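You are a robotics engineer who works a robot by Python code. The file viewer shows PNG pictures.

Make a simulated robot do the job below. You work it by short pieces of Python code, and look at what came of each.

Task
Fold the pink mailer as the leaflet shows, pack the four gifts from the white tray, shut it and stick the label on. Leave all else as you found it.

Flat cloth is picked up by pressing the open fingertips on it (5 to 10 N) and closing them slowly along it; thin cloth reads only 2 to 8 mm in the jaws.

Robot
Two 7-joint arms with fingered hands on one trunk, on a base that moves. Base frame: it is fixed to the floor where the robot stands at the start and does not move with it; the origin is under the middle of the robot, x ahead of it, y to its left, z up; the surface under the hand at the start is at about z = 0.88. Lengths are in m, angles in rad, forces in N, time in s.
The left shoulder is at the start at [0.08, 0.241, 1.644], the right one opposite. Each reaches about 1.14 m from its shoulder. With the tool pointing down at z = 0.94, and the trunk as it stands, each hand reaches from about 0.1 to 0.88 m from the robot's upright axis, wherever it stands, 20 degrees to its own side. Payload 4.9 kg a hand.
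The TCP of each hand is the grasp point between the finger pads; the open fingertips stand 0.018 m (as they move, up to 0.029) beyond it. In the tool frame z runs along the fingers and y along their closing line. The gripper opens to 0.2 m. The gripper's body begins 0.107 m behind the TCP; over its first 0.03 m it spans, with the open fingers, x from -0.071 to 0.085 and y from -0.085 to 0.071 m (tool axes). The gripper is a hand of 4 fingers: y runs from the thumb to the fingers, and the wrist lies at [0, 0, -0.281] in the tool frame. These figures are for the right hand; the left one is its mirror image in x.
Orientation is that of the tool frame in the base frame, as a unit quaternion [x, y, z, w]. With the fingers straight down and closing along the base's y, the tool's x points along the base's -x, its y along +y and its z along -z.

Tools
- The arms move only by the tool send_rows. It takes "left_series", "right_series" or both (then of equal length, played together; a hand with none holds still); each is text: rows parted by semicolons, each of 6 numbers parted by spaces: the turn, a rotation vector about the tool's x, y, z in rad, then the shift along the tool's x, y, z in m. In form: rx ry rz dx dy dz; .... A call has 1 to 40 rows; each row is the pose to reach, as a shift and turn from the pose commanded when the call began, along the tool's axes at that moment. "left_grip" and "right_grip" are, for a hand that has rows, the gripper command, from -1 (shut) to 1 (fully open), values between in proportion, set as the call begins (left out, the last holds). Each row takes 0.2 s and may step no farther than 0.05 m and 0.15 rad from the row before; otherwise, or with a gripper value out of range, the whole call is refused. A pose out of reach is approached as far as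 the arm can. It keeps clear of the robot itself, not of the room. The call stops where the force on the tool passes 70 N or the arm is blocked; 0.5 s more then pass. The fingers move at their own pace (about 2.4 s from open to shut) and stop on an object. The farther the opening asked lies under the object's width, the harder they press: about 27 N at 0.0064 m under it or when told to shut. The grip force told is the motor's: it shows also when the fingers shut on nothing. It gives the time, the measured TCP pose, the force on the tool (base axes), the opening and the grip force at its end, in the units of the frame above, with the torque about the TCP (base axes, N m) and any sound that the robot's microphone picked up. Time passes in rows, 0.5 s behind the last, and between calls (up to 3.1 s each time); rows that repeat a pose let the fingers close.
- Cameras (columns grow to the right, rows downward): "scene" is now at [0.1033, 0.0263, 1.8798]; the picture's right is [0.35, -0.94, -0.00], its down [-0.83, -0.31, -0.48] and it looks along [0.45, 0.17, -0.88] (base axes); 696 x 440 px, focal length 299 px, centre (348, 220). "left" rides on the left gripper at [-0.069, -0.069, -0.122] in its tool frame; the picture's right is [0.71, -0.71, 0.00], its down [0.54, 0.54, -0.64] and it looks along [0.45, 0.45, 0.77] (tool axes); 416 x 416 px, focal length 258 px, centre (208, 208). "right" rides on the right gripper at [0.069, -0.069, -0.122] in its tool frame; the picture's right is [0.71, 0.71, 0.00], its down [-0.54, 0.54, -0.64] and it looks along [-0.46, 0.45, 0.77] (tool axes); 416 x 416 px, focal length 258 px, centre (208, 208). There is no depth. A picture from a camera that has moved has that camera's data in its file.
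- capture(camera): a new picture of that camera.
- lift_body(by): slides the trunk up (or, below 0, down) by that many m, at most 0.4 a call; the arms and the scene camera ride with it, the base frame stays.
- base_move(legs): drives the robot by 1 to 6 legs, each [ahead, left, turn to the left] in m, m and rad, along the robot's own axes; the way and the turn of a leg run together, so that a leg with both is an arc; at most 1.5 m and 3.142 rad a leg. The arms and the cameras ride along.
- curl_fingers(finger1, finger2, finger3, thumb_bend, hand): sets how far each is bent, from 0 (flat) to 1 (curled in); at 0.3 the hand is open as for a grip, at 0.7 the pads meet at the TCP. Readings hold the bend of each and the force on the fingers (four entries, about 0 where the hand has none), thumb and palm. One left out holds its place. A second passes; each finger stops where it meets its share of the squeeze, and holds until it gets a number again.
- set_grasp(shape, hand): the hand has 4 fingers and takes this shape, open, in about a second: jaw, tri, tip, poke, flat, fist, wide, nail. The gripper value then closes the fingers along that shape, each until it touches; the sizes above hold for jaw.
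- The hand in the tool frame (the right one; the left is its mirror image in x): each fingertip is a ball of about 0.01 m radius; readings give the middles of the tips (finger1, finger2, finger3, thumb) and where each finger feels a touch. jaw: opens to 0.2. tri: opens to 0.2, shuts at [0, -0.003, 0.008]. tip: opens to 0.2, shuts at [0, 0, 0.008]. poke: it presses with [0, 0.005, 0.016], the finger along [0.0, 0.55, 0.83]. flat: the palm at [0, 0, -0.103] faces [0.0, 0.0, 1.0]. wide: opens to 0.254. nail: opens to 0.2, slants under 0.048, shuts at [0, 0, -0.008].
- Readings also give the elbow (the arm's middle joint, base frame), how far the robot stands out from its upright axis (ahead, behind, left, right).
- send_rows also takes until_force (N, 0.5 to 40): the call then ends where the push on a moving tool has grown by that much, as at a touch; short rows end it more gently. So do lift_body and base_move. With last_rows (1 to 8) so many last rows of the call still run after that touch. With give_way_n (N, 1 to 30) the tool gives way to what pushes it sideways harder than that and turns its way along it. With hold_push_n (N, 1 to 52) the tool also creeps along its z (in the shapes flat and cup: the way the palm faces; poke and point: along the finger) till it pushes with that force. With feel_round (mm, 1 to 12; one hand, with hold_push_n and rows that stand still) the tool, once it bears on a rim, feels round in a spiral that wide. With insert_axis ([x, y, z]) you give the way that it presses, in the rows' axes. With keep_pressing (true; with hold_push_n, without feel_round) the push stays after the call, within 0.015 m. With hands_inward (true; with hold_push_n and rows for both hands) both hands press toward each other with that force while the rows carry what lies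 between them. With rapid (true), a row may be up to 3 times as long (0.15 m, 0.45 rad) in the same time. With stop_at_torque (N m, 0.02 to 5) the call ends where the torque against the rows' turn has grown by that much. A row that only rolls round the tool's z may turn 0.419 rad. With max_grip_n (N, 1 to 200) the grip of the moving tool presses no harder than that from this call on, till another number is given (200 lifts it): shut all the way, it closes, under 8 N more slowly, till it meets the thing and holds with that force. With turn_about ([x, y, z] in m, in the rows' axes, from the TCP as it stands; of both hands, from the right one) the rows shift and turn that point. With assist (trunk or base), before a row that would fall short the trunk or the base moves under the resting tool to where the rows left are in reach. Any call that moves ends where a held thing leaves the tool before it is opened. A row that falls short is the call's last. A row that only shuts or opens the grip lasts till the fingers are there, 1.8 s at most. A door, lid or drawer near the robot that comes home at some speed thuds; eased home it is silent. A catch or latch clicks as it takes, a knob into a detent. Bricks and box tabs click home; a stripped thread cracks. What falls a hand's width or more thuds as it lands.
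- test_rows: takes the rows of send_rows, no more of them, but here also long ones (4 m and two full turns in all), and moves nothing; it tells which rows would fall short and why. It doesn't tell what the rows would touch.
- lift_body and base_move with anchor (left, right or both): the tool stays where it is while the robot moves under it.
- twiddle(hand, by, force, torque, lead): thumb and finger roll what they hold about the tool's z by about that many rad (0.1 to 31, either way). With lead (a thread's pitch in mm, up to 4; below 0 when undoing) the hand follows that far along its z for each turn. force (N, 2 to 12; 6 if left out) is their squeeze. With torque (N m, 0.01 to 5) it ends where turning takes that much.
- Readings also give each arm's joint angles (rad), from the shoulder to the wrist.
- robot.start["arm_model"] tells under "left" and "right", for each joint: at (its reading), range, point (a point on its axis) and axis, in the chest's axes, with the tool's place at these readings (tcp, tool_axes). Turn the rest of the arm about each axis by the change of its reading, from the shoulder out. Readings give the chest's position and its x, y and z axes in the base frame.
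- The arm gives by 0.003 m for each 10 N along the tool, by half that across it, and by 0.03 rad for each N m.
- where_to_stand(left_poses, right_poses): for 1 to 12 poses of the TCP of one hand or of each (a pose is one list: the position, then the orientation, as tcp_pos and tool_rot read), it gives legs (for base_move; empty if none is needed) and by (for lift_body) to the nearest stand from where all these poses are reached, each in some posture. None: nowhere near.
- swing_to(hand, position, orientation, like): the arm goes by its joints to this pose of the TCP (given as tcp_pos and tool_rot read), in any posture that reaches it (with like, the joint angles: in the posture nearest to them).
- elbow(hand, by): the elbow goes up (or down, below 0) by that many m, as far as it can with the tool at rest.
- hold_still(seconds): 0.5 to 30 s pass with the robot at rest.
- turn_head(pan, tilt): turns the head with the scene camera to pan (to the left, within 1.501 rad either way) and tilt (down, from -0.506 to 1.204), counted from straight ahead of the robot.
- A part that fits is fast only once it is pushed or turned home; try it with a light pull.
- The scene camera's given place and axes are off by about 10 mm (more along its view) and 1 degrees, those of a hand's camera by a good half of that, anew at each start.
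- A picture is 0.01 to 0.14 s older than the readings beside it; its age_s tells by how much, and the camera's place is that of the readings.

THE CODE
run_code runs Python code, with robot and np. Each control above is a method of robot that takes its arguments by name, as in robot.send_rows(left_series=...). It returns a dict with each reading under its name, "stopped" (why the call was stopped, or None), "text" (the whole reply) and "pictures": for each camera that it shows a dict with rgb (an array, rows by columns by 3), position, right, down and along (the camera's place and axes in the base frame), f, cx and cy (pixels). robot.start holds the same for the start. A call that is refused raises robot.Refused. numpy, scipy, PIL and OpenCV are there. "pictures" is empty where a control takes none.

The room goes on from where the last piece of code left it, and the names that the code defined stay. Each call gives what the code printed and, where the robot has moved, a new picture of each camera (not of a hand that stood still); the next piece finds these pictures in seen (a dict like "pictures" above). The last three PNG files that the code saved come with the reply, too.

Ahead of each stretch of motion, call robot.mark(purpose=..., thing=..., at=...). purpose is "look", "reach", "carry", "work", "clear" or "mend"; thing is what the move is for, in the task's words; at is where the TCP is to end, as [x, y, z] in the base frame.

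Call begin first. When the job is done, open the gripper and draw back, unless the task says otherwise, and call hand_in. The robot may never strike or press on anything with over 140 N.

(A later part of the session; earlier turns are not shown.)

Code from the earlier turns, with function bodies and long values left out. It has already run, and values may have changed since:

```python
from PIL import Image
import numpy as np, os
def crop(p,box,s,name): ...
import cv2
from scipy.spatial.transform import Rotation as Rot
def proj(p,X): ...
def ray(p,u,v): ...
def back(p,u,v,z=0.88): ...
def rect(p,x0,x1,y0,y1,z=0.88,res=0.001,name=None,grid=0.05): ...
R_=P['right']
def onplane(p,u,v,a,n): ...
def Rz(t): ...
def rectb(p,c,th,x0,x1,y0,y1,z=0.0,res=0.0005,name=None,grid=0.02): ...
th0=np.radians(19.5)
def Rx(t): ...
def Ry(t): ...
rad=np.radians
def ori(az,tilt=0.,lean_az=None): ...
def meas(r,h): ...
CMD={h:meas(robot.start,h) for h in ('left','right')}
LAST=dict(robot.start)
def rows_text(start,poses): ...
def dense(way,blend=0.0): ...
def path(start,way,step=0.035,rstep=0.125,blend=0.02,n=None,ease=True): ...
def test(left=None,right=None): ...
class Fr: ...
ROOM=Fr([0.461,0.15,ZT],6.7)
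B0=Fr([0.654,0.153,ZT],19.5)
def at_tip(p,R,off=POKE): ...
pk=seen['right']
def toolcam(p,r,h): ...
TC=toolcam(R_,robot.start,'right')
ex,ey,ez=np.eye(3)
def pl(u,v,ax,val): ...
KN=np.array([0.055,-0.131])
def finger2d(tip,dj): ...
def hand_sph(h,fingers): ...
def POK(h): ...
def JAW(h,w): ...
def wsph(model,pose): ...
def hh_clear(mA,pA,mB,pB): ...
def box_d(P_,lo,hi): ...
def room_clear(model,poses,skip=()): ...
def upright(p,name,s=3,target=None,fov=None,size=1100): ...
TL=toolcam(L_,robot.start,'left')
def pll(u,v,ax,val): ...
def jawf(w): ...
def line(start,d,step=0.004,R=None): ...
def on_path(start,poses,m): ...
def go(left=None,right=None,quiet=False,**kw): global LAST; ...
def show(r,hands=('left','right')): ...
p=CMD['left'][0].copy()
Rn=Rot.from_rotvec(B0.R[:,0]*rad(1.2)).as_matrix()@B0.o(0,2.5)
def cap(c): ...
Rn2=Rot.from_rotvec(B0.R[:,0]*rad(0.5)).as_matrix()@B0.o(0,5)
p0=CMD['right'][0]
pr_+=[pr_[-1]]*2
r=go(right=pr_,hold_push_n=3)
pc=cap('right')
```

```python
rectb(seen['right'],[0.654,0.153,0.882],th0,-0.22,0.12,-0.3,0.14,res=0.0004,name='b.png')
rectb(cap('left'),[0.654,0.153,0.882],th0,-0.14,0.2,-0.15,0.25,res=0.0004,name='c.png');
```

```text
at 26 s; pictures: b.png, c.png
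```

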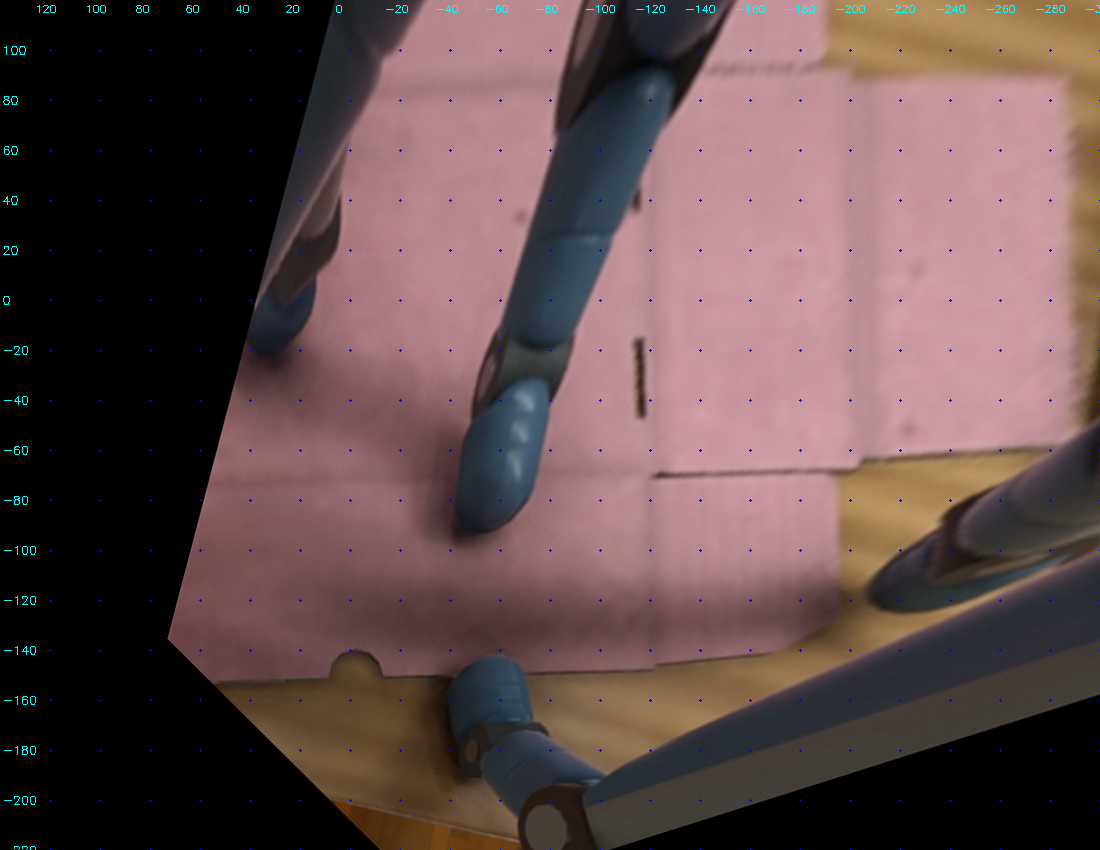

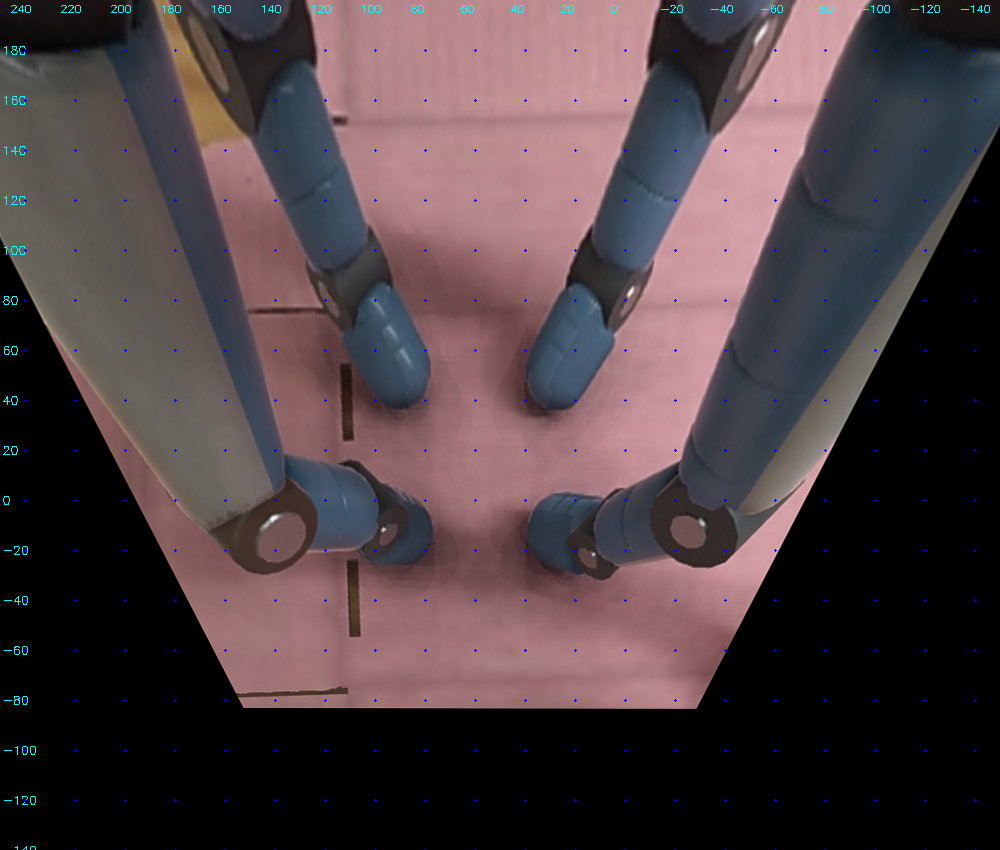

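```python
B=Fr(B0.w(0.005,0,0),20.6); B.c[2]=0.881
HF0=CMD['right']
def arcF(th,R=0.0775,d=0.0): return HF0[0]+B.R@np.array([R*(1-np.cos(th))+d,0,R*np.sin(th)])
pr_=[(arcF(rad(t)),HF0[1]) for t in (1,2.5,4.5,7,10,13)]
r=go(right=pr_)
print(r['right_fingertips'],B.b(r['right_tcp_pos']))
pc=cap('right');crop(pc,(60,60,340,340),4,'a.png')
```

```text
t 27.2 stopped: None
  right tcp [0.5576, 0.0669, 0.9032] F [0.4, 0.2, 0.8] M [-0.05, -0.02, 0.01] w 0.0469 ff [0.1, 0.0, 0.0, 0.0, 0.0, 0.1] 
     q [-0.229, 0.208, -0.433, 1.41, 0.068, -1.51, 0.311] elb [0.2038, -0.1942, 1.2132]
   + left_still pressing with : 8
   + left_touch : [[-0.0377, -0.0012, 0.0193], None, [0.0378, -0.0001, 0.0195], [0.0003, -0.0428, 0.0193]]
[[0.1464, -0.0008, -0.0136], [0.0001, 0.0327, -0.0082], [-0.1455, 0.0002, -0.013], [0.0001, -0.0317, -0.0076]] [-0.12552878 -0.0465812   0.0222    ]
at 27 s; pictures: scene, right, a.png
```

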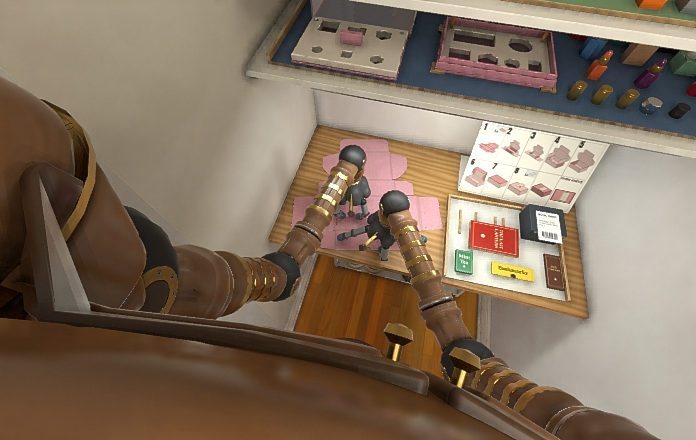

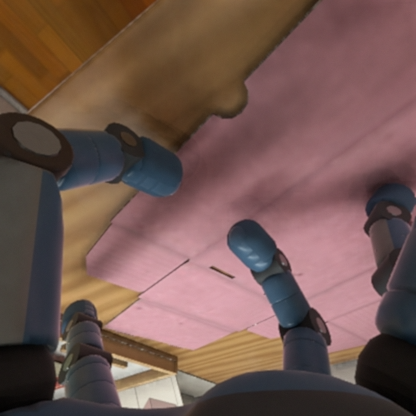

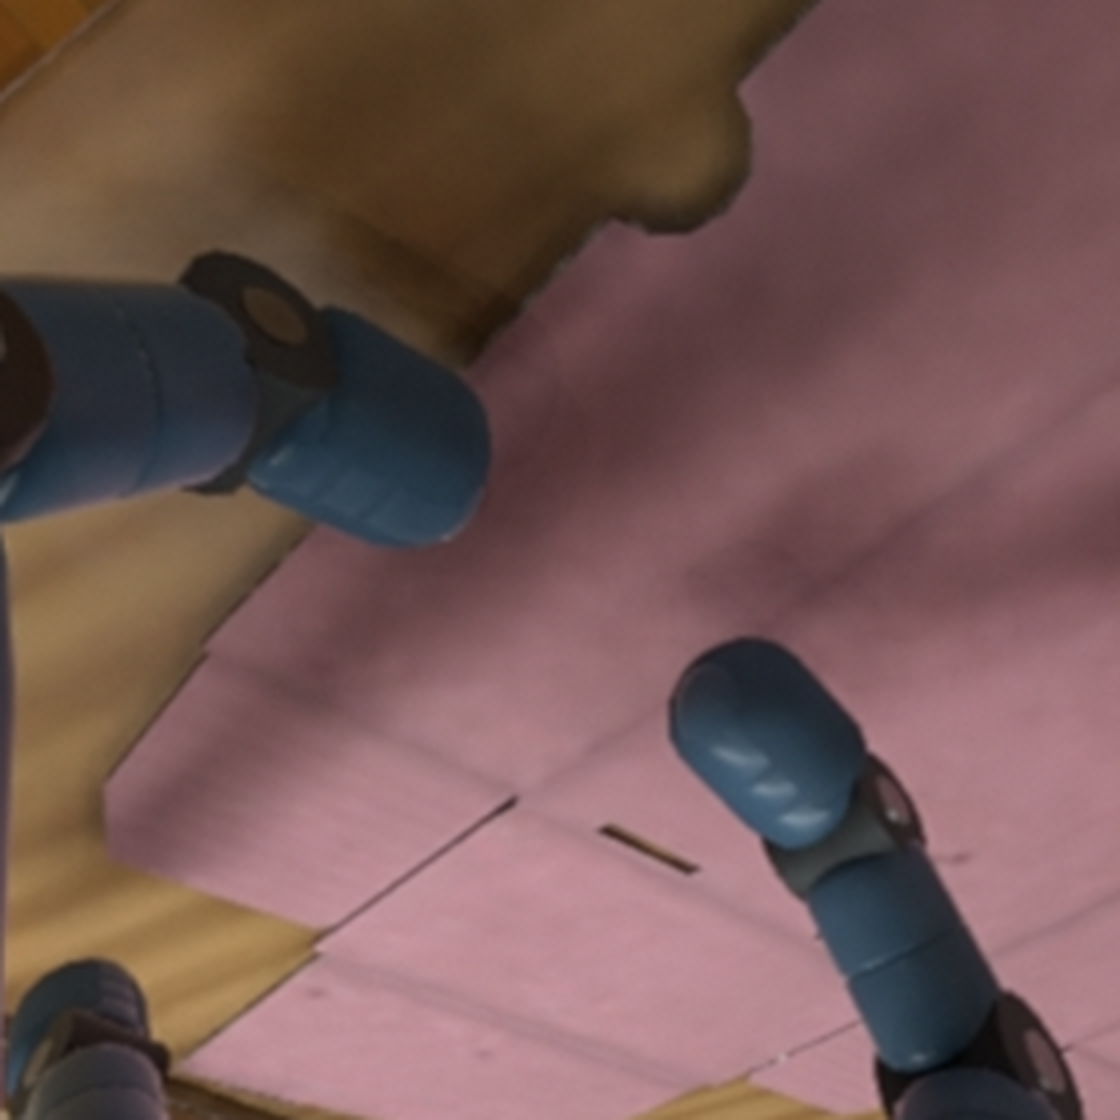

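```python
from scipy.optimize import least_squares
from scipy import ndimage as ndi
LOG=[]
def keep(r=None):
    r=r or LAST; d={c:cap(c) for c in ('scene','left','right')}; d['r']=r; LOG.append(d); return d
now=keep()
def overlay(p,tc,tips,name,s=3,rr=0.0105):
    im=np.ascontiguousarray(np.array(Image.fromarray(p['rgb']).resize((416*s,416*s),Image.LANCZOS)))
    for t in tips:
        t=np.array(t); d=t-tc['position']; D=np.linalg.norm(d); d/=D
        if d@tc['along']<0.3: continue
        a=np.cross(d,ez); a/=np.linalg.norm(a); b=np.cross(d,a); k=np.linspace(0,2*np.pi,48)
        c=t+rr*(np.cos(k)[:,None]*a+np.sin(k)[:,None]*b)
        for u,v in proj(tc,c)*s: cv2.circle(im,(int(u),int(v)),1,(255,255,0),-1)
    Image.fromarray(im).save(name)
overlay(R_,TC,robot.start['right_fingertips'],'a.png')
overlay(pk,TC,[[0.0317, 0.0004, -0.0358], [-0.0005, 0.0318, -0.0351], [-0.0323, 0.0, -0.0362], [0.0008, 0.0003, 0.0078]],'b.png')
overlay(now['left'],TL,LAST['left_fingertips'],'c.png')
print(TL)
```

```text
{'position': array([-0.06795466, -0.0683    , -0.12273615]), 'right': array([ 0.70790378, -0.7064    , -0.0011842 ]), 'down': array([ 0.54128372,  0.5436    , -0.64131872]), 'along': array([0.45366629, 0.4534    , 0.76730887]), 'f': 258.1, 'cx': 208.0, 'cy': 208.0}
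at 27 s; pictures: a.png, b.png, c.png
```

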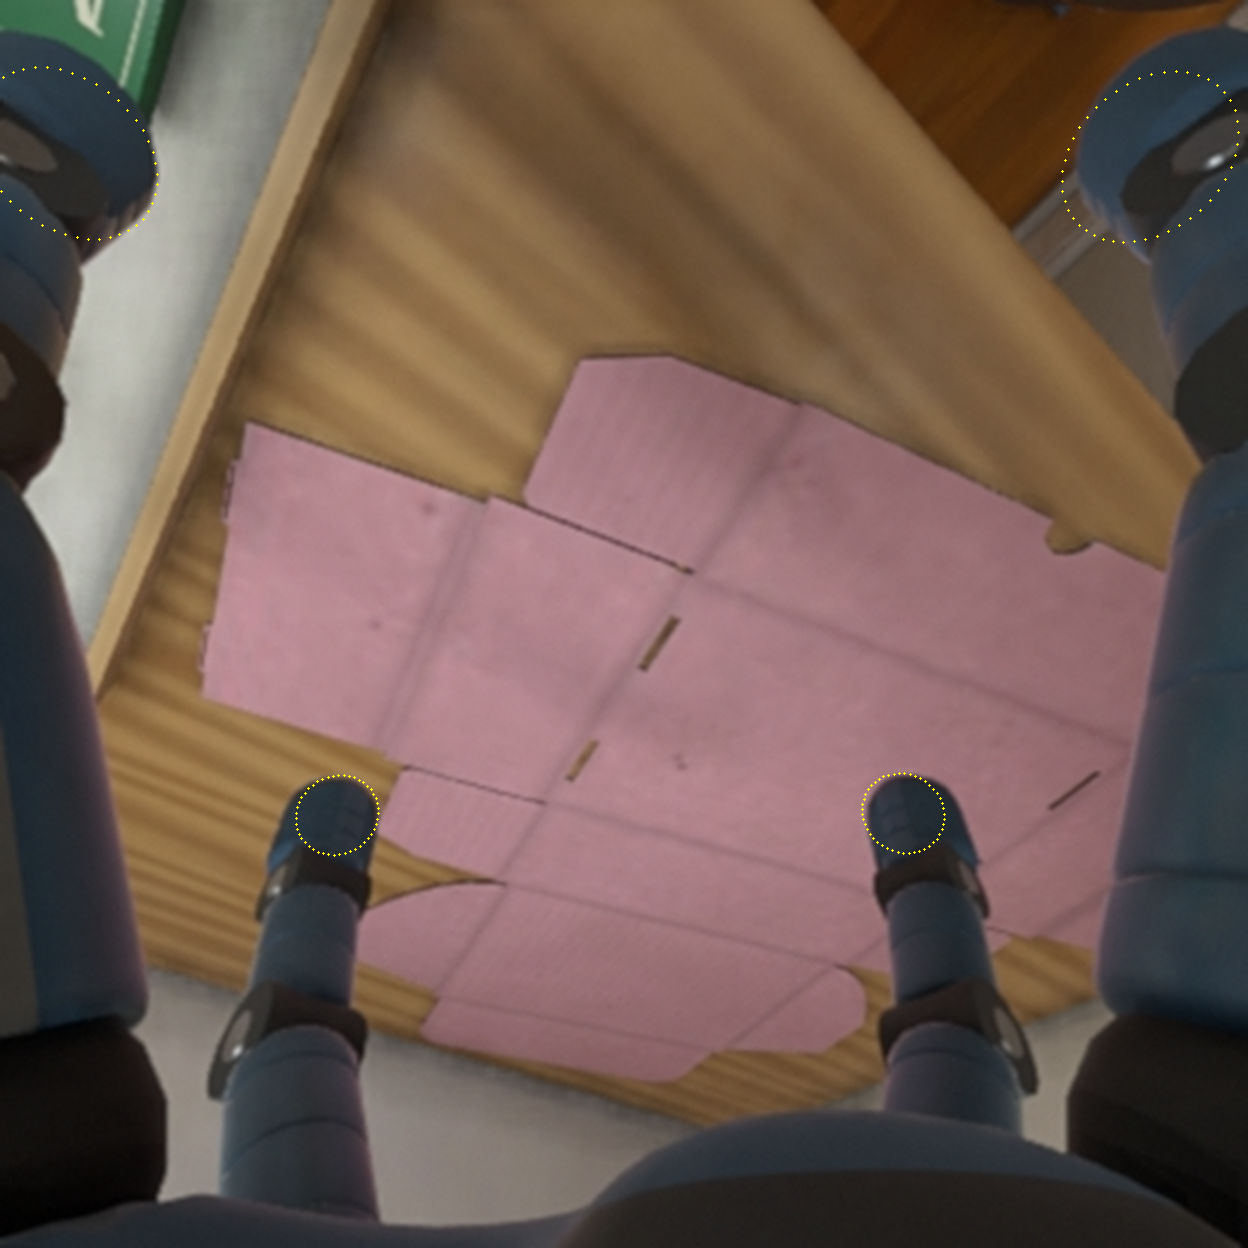

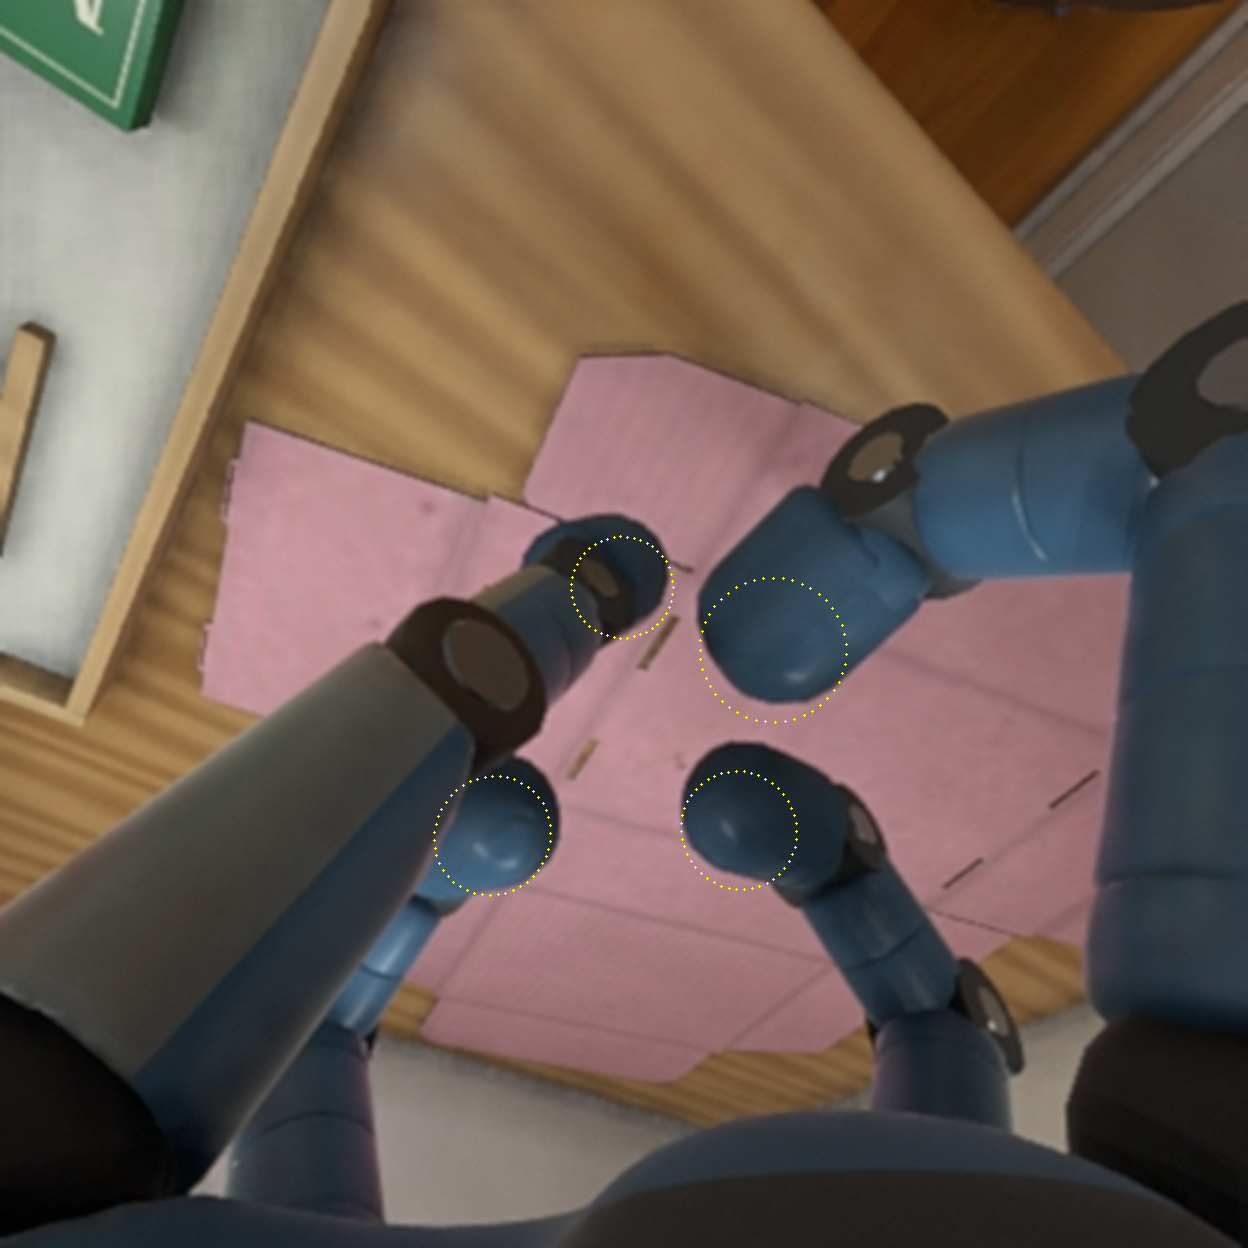

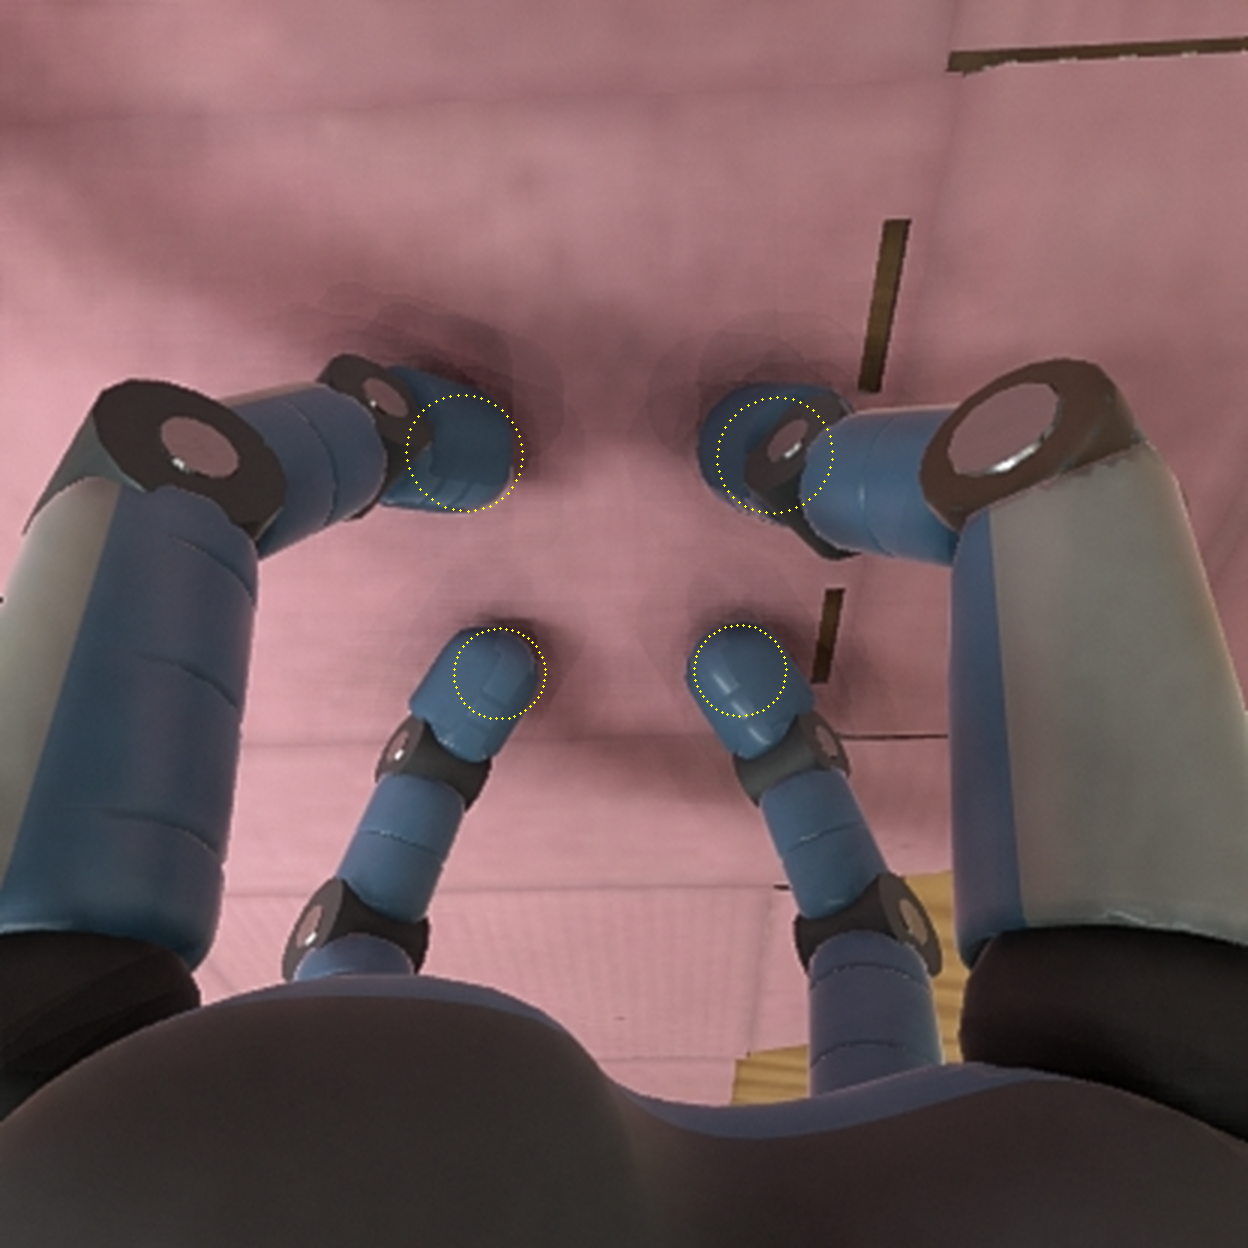

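```python
tipsR=np.array(list(robot.start['right_fingertips'])+[[0.0317, 0.0004, -0.0358], [-0.0005, 0.0318, -0.0351], [-0.0323, 0.0, -0.0362], [0.0008, 0.0003, 0.0078],[0.0001,-0.0321,-0.0085],[0.0001,0.0323,-0.0084]])
obsR=np.vstack([np.array([(1168,128),(908,817),(335,818),(62,128),(773,625),(743,809),(497,822),(612,568)])/3,[(166.3,179.5),(243.7,235)]])
def adj(p,x):
    Rc=np.stack([p['right'],p['down'],p['along']],1); Rn=Rc@Rot.from_rotvec(x[3:]).as_matrix()
    q=dict(p); q.update(position=p['position']+Rc@x[:3],right=Rn[:,0],down=Rn[:,1],along=Rn[:,2]); return q
f=lambda x:np.r_[(proj(adj(TC,x),tipsR)-obsR).ravel()/1.5,x[:3]/0.006,x[3:]/0.01]
sR=least_squares(f,np.zeros(6)); print(sR.x.round(4),(sR.fun[:20]*1.5).round(1))
tipsL=np.array(LAST['left_fingertips']); obsL=np.array([(456,449),(736,672),(494,672),(762,448)])/3
f=lambda x:np.r_[(proj(adj(TL,x),tipsL)-obsL).ravel()/1.5,x[:3]/0.005,x[3:]/0.008]
sL=least_squares(f,np.zeros(6)); print(sL.x.round(4),(sL.fun[:8]*1.5).round(1))
CAL=dict(right=sR.x,left=sL.x,scene=np.zeros(6))
def C(p,c): return adj(p,CAL[c])
# ---- model of the mailer: panels as polygons, box frame at the middle of the base, z=0 at the board's mid plane
D=dict(a=0.0755,b=0.119,hf=0.077,hb=0.077,bw=0.1175,ear=0.071,ho=0.080,rim=0.006,hi=0.075,lid=0.149,lw=0.109,tuck=0.072,tw=0.104,dust=0.068)
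def T(R=np.eye(3),t=(0,0,0)): M=np.eye(4); M[:3,:3]=R; M[:3,3]=t; return M
ANG0=dict(base=0,front=0,back=0,lid=0,tuck=0,dL=0,dR=0,eFL=0,eFR=0,eBL=0,eBR=0,sL=0,sR=0,iL=0,iR=0)
def panels(fr,ang=None):
    A=dict(ANG0); A.update(ang or {}); A={k:rad(v) for k,v in A.items()}; d=D; out={}
    M0=T(fr.R,fr.c)@T(t=(d['a'],0,0))@T(Ry(A['base']))@T(t=(-d['a'],0,0))
    def add(n,M,pts): P_=np.c_[np.array(pts,float),np.zeros(len(pts)),np.ones(len(pts))]; out[n]=((M@P_.T).T[:,:3],M,np.array(pts,float))
    a,b=d['a'],d['b']; add('base',M0,[(-a,-b),(a,-b),(a,b),(-a,b)])
    MF=M0@T(t=(-a,0,0))@T(Ry(A['front'])); add('front',MF,[(0,-d['bw']),(0,d['bw']),(-d['hf'],d['bw']),(-d['hf'],-d['bw'])])
    MB=M0@T(t=(a,0,0))@T(Ry(-A['back'])); add('back',MB,[(0,-d['bw']),(0,d['bw']),(d['hb'],d['bw']),(d['hb'],-d['bw'])])
    ML=MB@T(t=(d['hb'],0,0))@T(Ry(-A['lid'])); add('lid',ML,[(0,-d['lw']),(0,d['lw']),(d['lid'],d['lw']),(d['lid'],-d['lw'])])
    tw,tk=d['tw'],d['tuck']
    add('tuck',ML@T(t=(d['lid'],0,0))@T(Ry(-A['tuck'])),[(0,-tw),(0,tw),(tk-0.016,tw),(tk-0.005,tw-0.005),(tk,tw-0.016),(tk,-tw+0.016),(tk-0.005,-tw+0.005),(tk-0.016,-tw)])
    for s,n in ((1,'L'),(-1,'R')):
        e=d['ear']
        for sx,M,w in ((-1,MF,'F'),(1,MB,'B')):
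            add('e'+w+n,M@T(t=(0,s*d['bw'],0))@T(Rx(s*A['e'+w+n])),[(sx*x,s*y) for x,y in [(0.003,0),(0.003,e),(0.060,e),(0.073,0.046),(0.075,0)]])
        du=d['dust']
        add('d'+n,ML@T(t=(0,s*d['lw'],0))@T(Rx(s*A['d'+n])),[(x,s*y) for x,y in [(0.002,0),(0.007,0.018),(0.022,0.038),(0.045,0.056),(0.068,du),(0.120,du),(0.144,0)]])
        MS=M0@T(t=(0,s*b,0))@T(Rx(s*A['s'+n])); add('s'+n,MS,[(-a,0),(a,0),(a,s*d['ho']),(-a,s*d['ho'])])
        MR=MS@T(t=(0,s*d['ho'],0))@T(Rx(s*A['i'+n]/2)); add('r'+n,MR,[(-0.072,0),(0.072,0),(0.072,s*d['rim']),(-0.072,s*d['rim'])])
        add('i'+n,MR@T(t=(0,s*d['rim'],0))@T(Rx(s*A['i'+n]/2)),[(-0.072,0),(0.072,0),(0.0695,s*d['hi']),(-0.0695,s*d['hi'])])
        for k,x0 in enumerate((-0.056,0.026)): add('slot%s%d'%(n,k),M0,[(x0,s*0.111),(x0+0.03,s*0.111),(x0+0.03,s*0.1145),(x0,s*0.1145)])
    return out
def draw(p,pan,name,s=3,box=None,only=None):
    h,w=p['rgb'].shape[:2]; box=box or (0,0,w,h)
    im=np.ascontiguousarray(np.array(Image.fromarray(p['rgb']).crop(box).resize(((box[2]-box[0])*s,(box[3]-box[1])*s),Image.LANCZOS)))
    for n,(V,_,_) in pan.items():
        if only and n not in only: continue
        for i in range(len(V)):
            q=np.linspace(V[i],V[(i+1)%len(V)],max(3,int(np.linalg.norm(V[i]-V[(i+1)%len(V)])/0.003))); q=q[(q-p['position'])@p['along']>0.02]
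            for u,v in (proj(p,q)-box[:2])*s:
                if abs(u)<5000 and abs(v)<5000: cv2.circle(im,(int(u),int(v)),1,(0,255,0),-1)
    Image.fromarray(im).save(name)
B=Fr([0.6585,0.1545,0.882],20.6); pan=panels(B)
draw(C(now['right'],'right'),pan,'a.png'); draw(C(now['left'],'left'),pan,'b.png'); draw(now['scene'],pan,'c.png',6,(270,120,460,280))
```

```text
[-0.0005  0.0035  0.0028  0.0058 -0.0006  0.0018] [-2.5  0.3  0.5 -3.5  0.4 -2.8  0.3 -0.2  2.2  1.6  0.5  3.2 -1.   0.8
  4.4  2.  -4.1 -5.   0.5  1.9]
[ 0.0033  0.0094 -0.0663  0.008  -0.0027  0.0034] [ 16.4  10.3 -70.2 -11.5  68.9 -12.5 -15.2  10.9]
at 27 s; pictures: a.png, b.png, c.png
```

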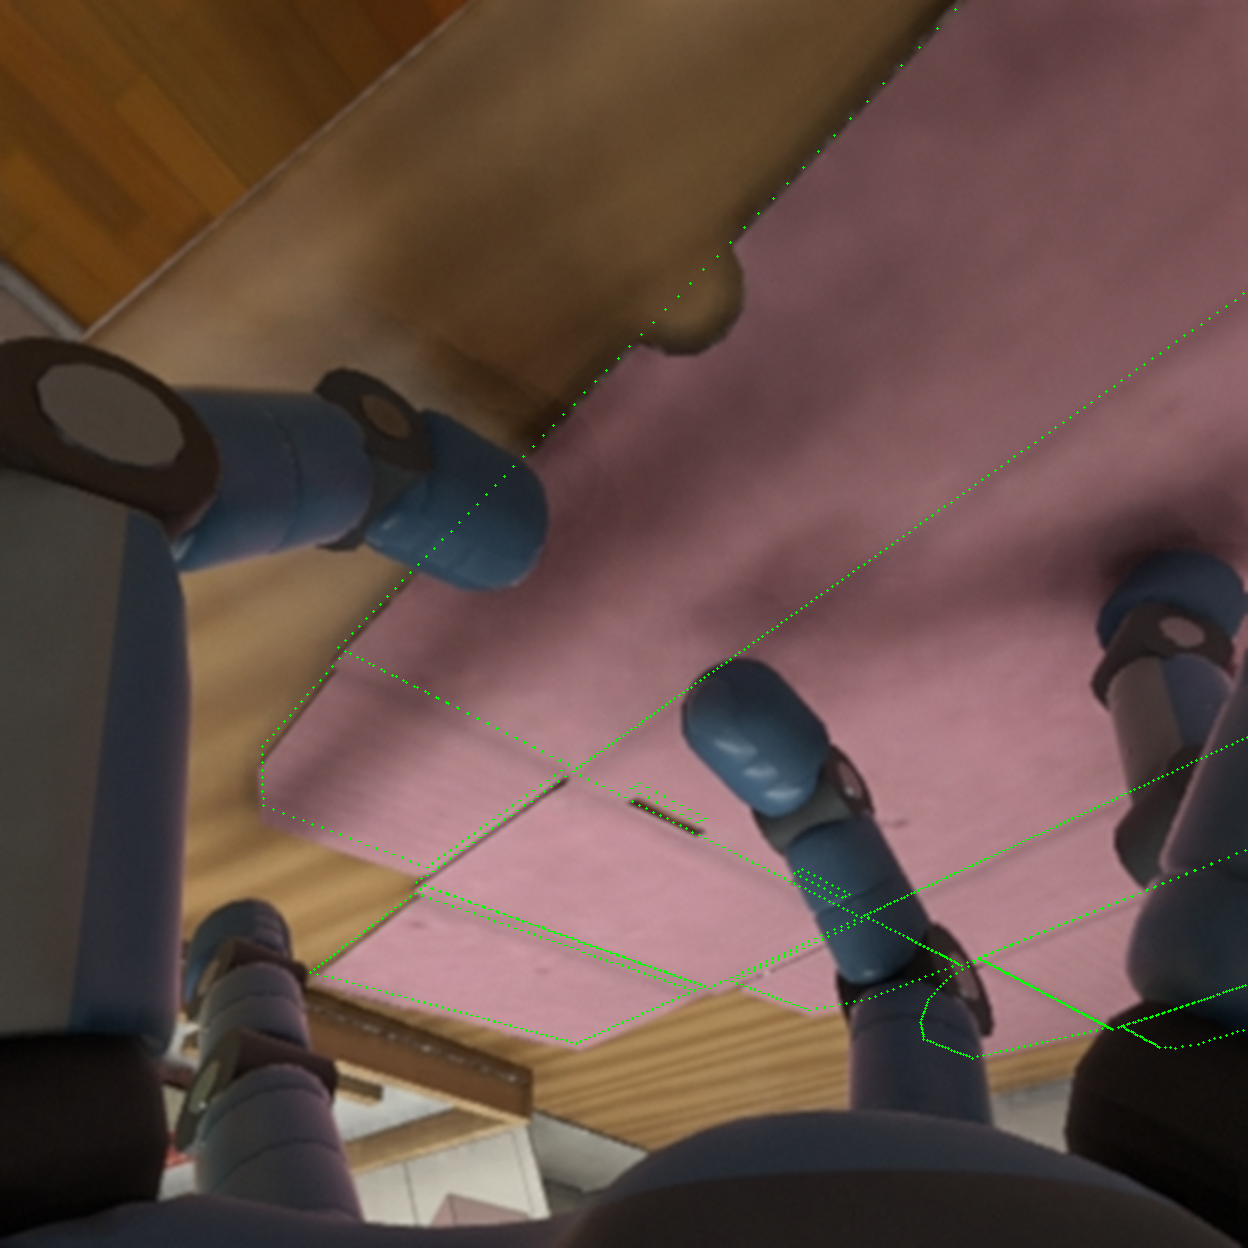

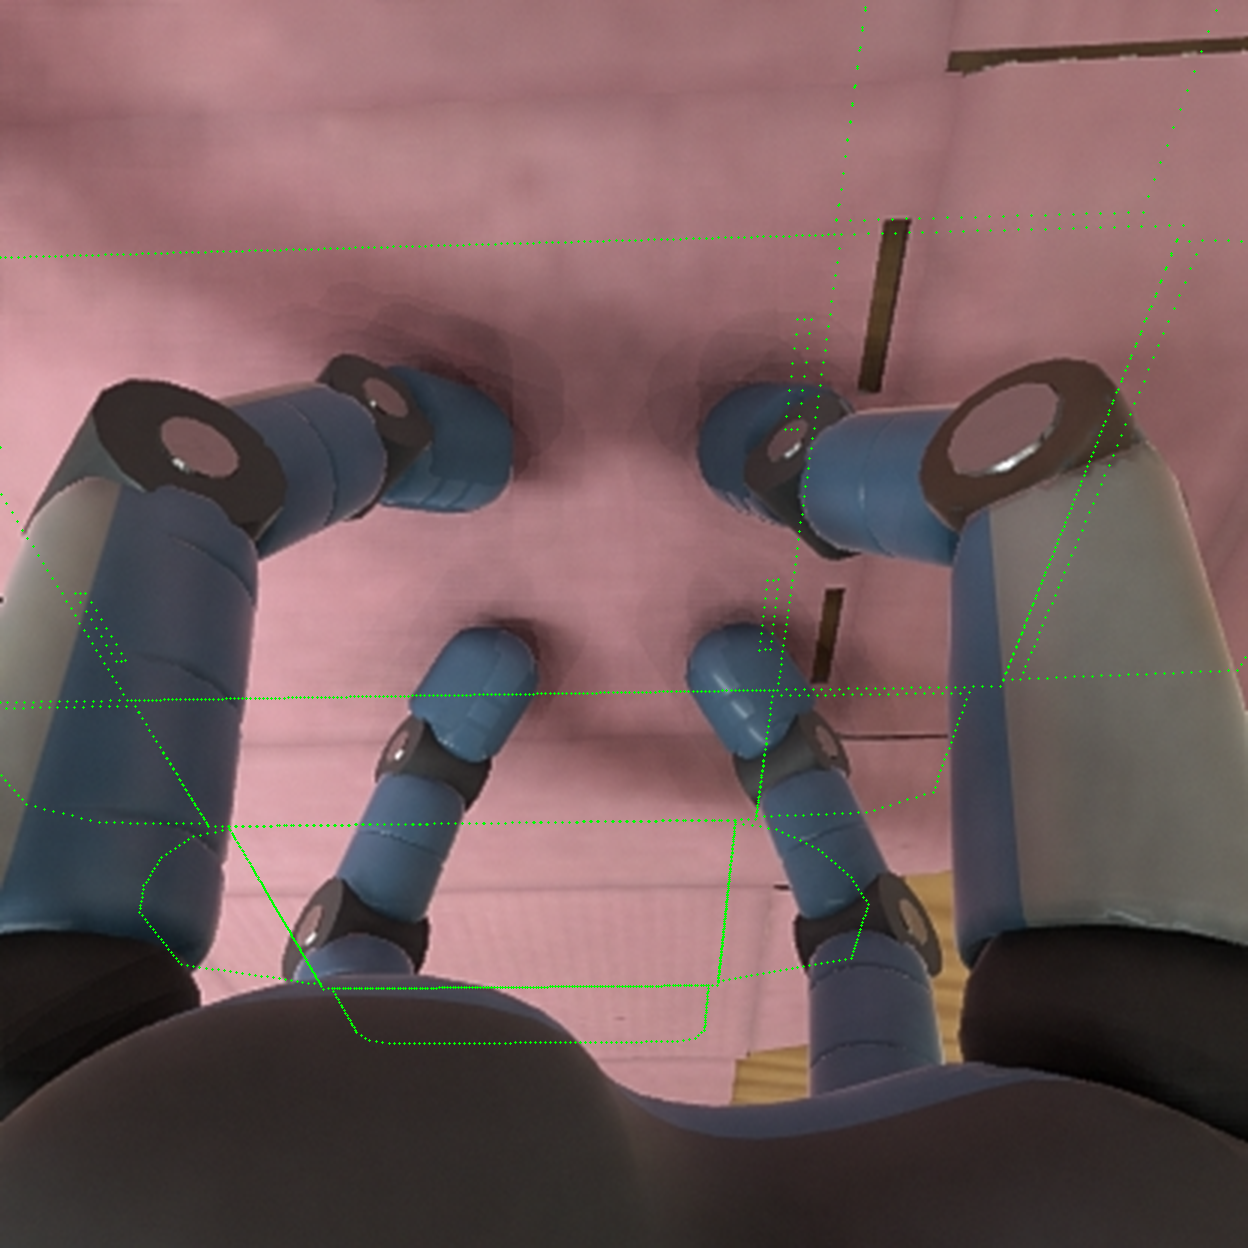

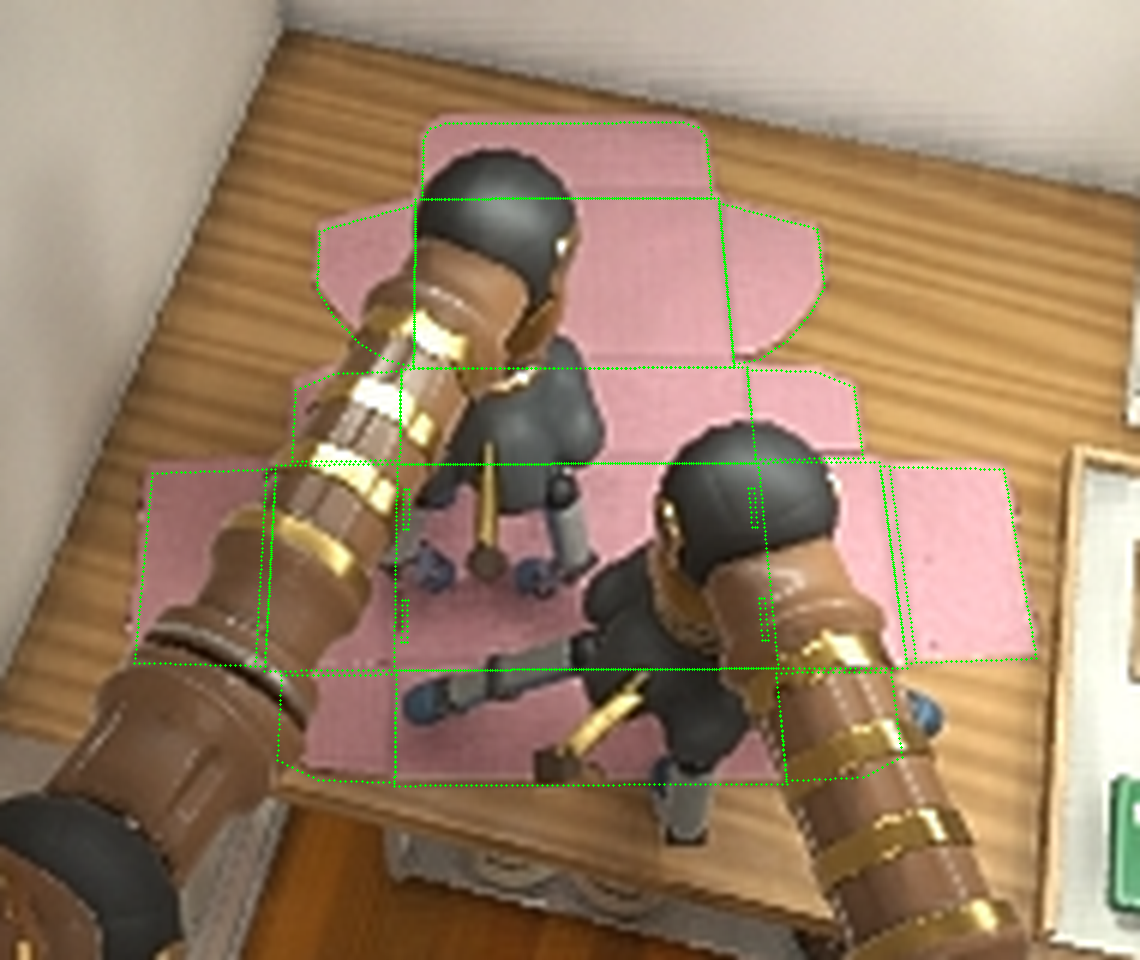

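```python
obsL=np.array([(456,449),(494,672),(736,672),(762,448)])/3
f=lambda x:np.r_[(proj(adj(TL,x),tipsL)-obsL).ravel()/1.5,x[:3]/0.004,x[3:]/0.008]
sL=least_squares(f,np.zeros(6)); print(sL.x.round(4),(sL.fun[:8]*1.5).round(1)); CAL['left']=sL.x
CAL['scene']=np.array([0,0,0,-0.004,0,0])
pL=C(now['left'],'left'); pR=C(now['right'],'right')
for nm,p,uvs in (('L',pL,[(898,219),(870,390),(835,590),(820,682),(948,62),(775,888)]),('R',pR,[(567,779),(632,801),(702,833),(340,655),(738,247),(640,345),(308,973),(580,1046)])):
    print(nm,[tuple((B.b(back(p,u/3,v/3,0.8822))[:2]*1000).round(1)) for u,v in uvs])
def pan_clear(model,pose,pan,skip=(),skipf=()):
    s=wsph(model,pose); best=(9,None,None)
    ok=np.array([n not in skipf for n in model[1]])
    for n,(V,M,pts) in pan.items():
        if n in skip or n.startswith('slot'): continue
        q=(s[:,:3]-M[:3,3])@M[:3,:3]; e0=pts; e1=np.roll(pts,-1,0); ed=e1-e0
        w=q[:,None,:2]-e0[None]; t=np.clip((w*ed).sum(2)/(ed*ed).sum(1),0,1); dd=np.linalg.norm(w-t[...,None]*ed,axis=2).min(1)
        cr=ed[None,:,0]*w[...,1]-ed[None,:,1]*w[...,0]; ins=(cr>=0).all(1)|(cr<=0).all(1)
        d=np.hypot(np.where(ins,0,dd),q[:,2])-s[:,3]-0.001; d[~ok]=9; i=d.argmin()
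        if d[i]<best[0]: best=(round(float(d[i]),4),n,model[1][i])
    return best
BT=Fr(ROOM.w(0.046,-0.010,0.002),6.7)
LTH=np.array([0,-0.0399,0.008])
def Lpush(F,z): return at_tip(F.w(0.084,0.212,z),F.o(-45,6),LTH)
def Rpush(F,z): return at_tip(F.w(0.084,-0.215,z),F.o(0,5))
def mix(F,G,t): return Fr(F.c+(G.c-F.c)*t,F.deg+(G.deg-F.deg)*t)
pl_=[Lpush(mix(B,BT,t),0.0085) for t in np.linspace(0,1,8)]; pr_=[Rpush(mix(B,BT,t),0.0085) for t in np.linspace(0,1,8)]
print(room_clear(JAW('left',0.06),pl_),room_clear(POK('right'),pr_))
print([B.b(pl_[0][0]+pl_[0][1]@np.array(t)).round(3) for t in LAST['left_fingertips']])
for t in np.linspace(0,1,5):
    pn=panels(mix(B,BT,t)); print([ROOM.b(v)[1].round(3) for v in pn['iR'][0][2:]],[ROOM.b(v)[1].round(3) for v in pn['iL'][0][2:]])
test(left=[Lpush(B,0.03),pl_[0],pl_[-1]],right=[Rpush(B,0.05),pr_[0],pr_[-1]])
```

```text
[ 0.0018  0.0009  0.001   0.0018 -0.001   0.0021] [-0.3  0.2 -0.4 -0.1 -0.7 -1.4  1.3  1. ]
L [(np.float64(-53.5), np.float64(111.7)), (np.float64(-23.5), np.float64(112.4)), (np.float64(25.0), np.float64(112.9)), (np.float64(54.9), np.float64(113.6)), (np.float64(-74.8), np.float64(114.8)), (np.float64(151.9), np.float64(111.8))]
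R [(np.float64(-74.6), np.float64(-122.7)), (np.float64(-51.5), np.float64(-118.7)), (np.float64(-20.5), np.float64(-117.3)), (np.float64(-151.0), np.float64(-119.3)), (np.float64(-151.1), np.float64(8.0)), (np.float64(-151.4), np.float64(-15.2)), (np.float64(-70.2), np.float64(-280.8)), (np.float64(72.9), np.float64(-281.1))]
{'table': (-0.0, 'thd', 7), 'wall': (0.039, 'f3p', 0)} {'table': (-0.0, 'thd', 7), 'trayrim': (0.026, 'f3m', 7)}
[array([0.084, 0.155, 0.013]), array([0.14 , 0.156, 0.017]), array([0.139, 0.211, 0.012]), array([0.084, 0.212, 0.009])]
[np.float64(-0.274), np.float64(-0.307)] [np.float64(0.27), np.float64(0.237)]
[np.float64(-0.279), np.float64(-0.304)] [np.float64(0.272), np.float64(0.246)]
[np.float64(-0.284), np.float64(-0.301)] [np.float64(0.272), np.float64(0.255)]
[np.float64(-0.287), np.float64(-0.296)] [np.float64(0.272), np.float64(0.263)]
[np.float64(-0.29), np.float64(-0.29)] [np.float64(0.27), np.float64(0.27)]
right hand would fall short: row 2 (row 2: the arm is stretched; short by 0.017 m and 0.0 rad; another posture of the arm reaches the last pose; with assist the robot looks for a place from which the rows are in reach)
left fingertips at the last pose, as now bent (base frame): [[0.572, 0.31, 0.894], [0.628, 0.317, 0.899], [0.621, 0.372, 0.894], [0.566, 0.366, 0.89]]
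right fingertips at the last pose, as now bent (base frame): [[0.596, 0.086, 0.912], [0.646, -0.055, 0.91], [0.63, -0.204, 0.912], [0.582, -0.062, 0.904]]
at 27 s; pictures: scene
```

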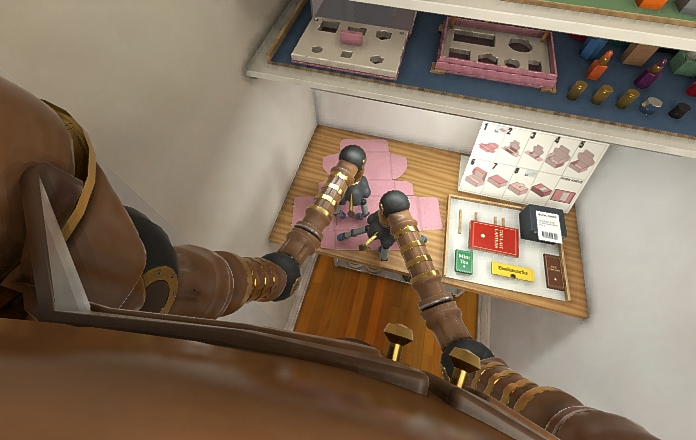

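```python
D.update(b=0.120,bw=0.119)
B=Fr(B.w(0.0015,-0.002,0),21.0); B.c[2]=0.882
def Lpush(F,z,x=0.088): return at_tip(F.w(x,0.213,z),F.o(-45,7),LTH)
def Rpush(F,z,x=0.088): return at_tip(F.w(x,-0.215,z),F.o(0,17))
robot.mark(purpose='reach',thing='side panels of the pink mailer',at=list(Rpush(B,0.009)[0]))
p=CMD['left'][0].copy(); p[2]=0.9015; CMD['left']=(p,CMD['left'][1])
pr_=path(CMD['right'],[(CMD['right'][0]+[0.02,0,0.04],CMD['right'][1]),Rpush(B,0.06)],blend=0.03,step=0.035)
pl_=path(CMD['left'],[(CMD['left'][0]+[0.003,0.005,0.025],CMD['left'][1]),Lpush(B,0.03)],blend=0.02,n=len(pr_))
print(len(pr_),room_clear(JAW('left',0.06),pl_))
NAILF=[KN,np.array([0.083,-0.05]),np.array([0.059,-0.0135]),np.array([0.032,-0.0085])]
SPL=[KN,np.array([0.106,-0.068]),np.array([0.131,-0.035]),np.array([0.146,-0.013])]
def NAIL(h): return hand_sph(h,[SPL,NAILF,SPL,NAILF])
print(room_clear(NAIL('right'),pr_),min(hh_clear(JAW('left',0.06),a,NAIL('right'),b) for a,b in zip(pl_,pr_)))
test(left=pl_+[Lpush(B,0.009)],right=pr_+[Rpush(B,0.009)])
```

```text
10 {'table': (0.013, 'f1d', 0), 'wall': (0.038, 'f3p', 9)}
{'table': (0.032, 'thd', 0)} (np.float64(0.02), 'f1p', 'f1d')
every row is in reach
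left fingertips at the last pose, as now bent (base frame): [[0.685, 0.331, 0.893], [0.738, 0.351, 0.898], [0.718, 0.403, 0.893], [0.665, 0.384, 0.888]]
right fingertips at the last pose, as now bent (base frame): [[0.76, 0.118, 0.912], [0.843, -0.006, 0.917], [0.865, -0.154, 0.912], [0.785, -0.029, 0.898]]
at 27 s; pictures: scene
```

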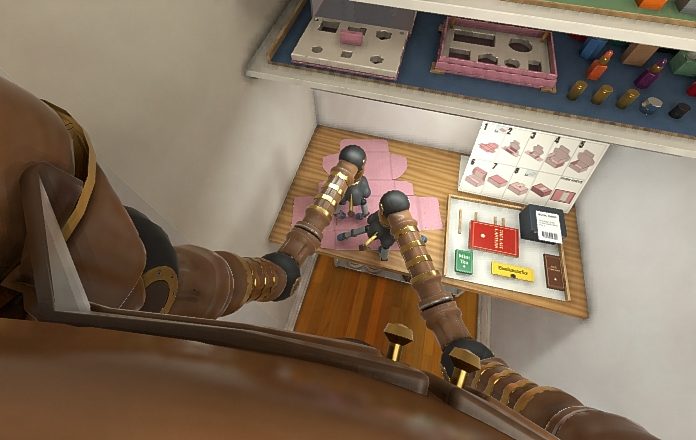

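```python
r=go(left=pl_,right=pr_)
r=robot.set_grasp(shape='poke',hand='right'); print(r['right_fingertips'])
now=keep(r); pan=panels(B)
draw(C(now['right'],'right'),pan,'a.png'); draw(C(now['left'],'left'),pan,'b.png')
```

```text
t 29.8 stopped: None
  left tcp [0.7012, 0.3688, 0.9212] F [-0.5, -0.3, -0.7] M [0.02, 0.03, -0.04] w 0.0604 ff [0.1, 0.0, 0.0, 0.1, 0.1, 0.0] 
     q [0.281, 0.342, -0.063, 1.248, 0.098, -1.489, -0.644] elb [0.2636, 0.2903, 1.2366]
  right tcp [0.8177, -0.0165, 0.9519] F [-0.7, 0.4, 0.2] M [-0.01, 0.01, 0.03] w 0.0469 ff [0.1, 0.1, 0.1, 0.0, 0.0, 0.0] 
     q [-0.117, 0.578, -0.33, 0.948, 0.178, -1.201, 0.017] elb [0.3527, -0.1957, 1.2896]
[[0.0326, -0.0006, -0.034], [0.0002, 0.0336, -0.0357], [-0.0324, -0.0003, -0.0353], [0.0004, 0.0052, 0.0059]]
at 31 s; pictures: scene, right, left, a.png, b.png
```

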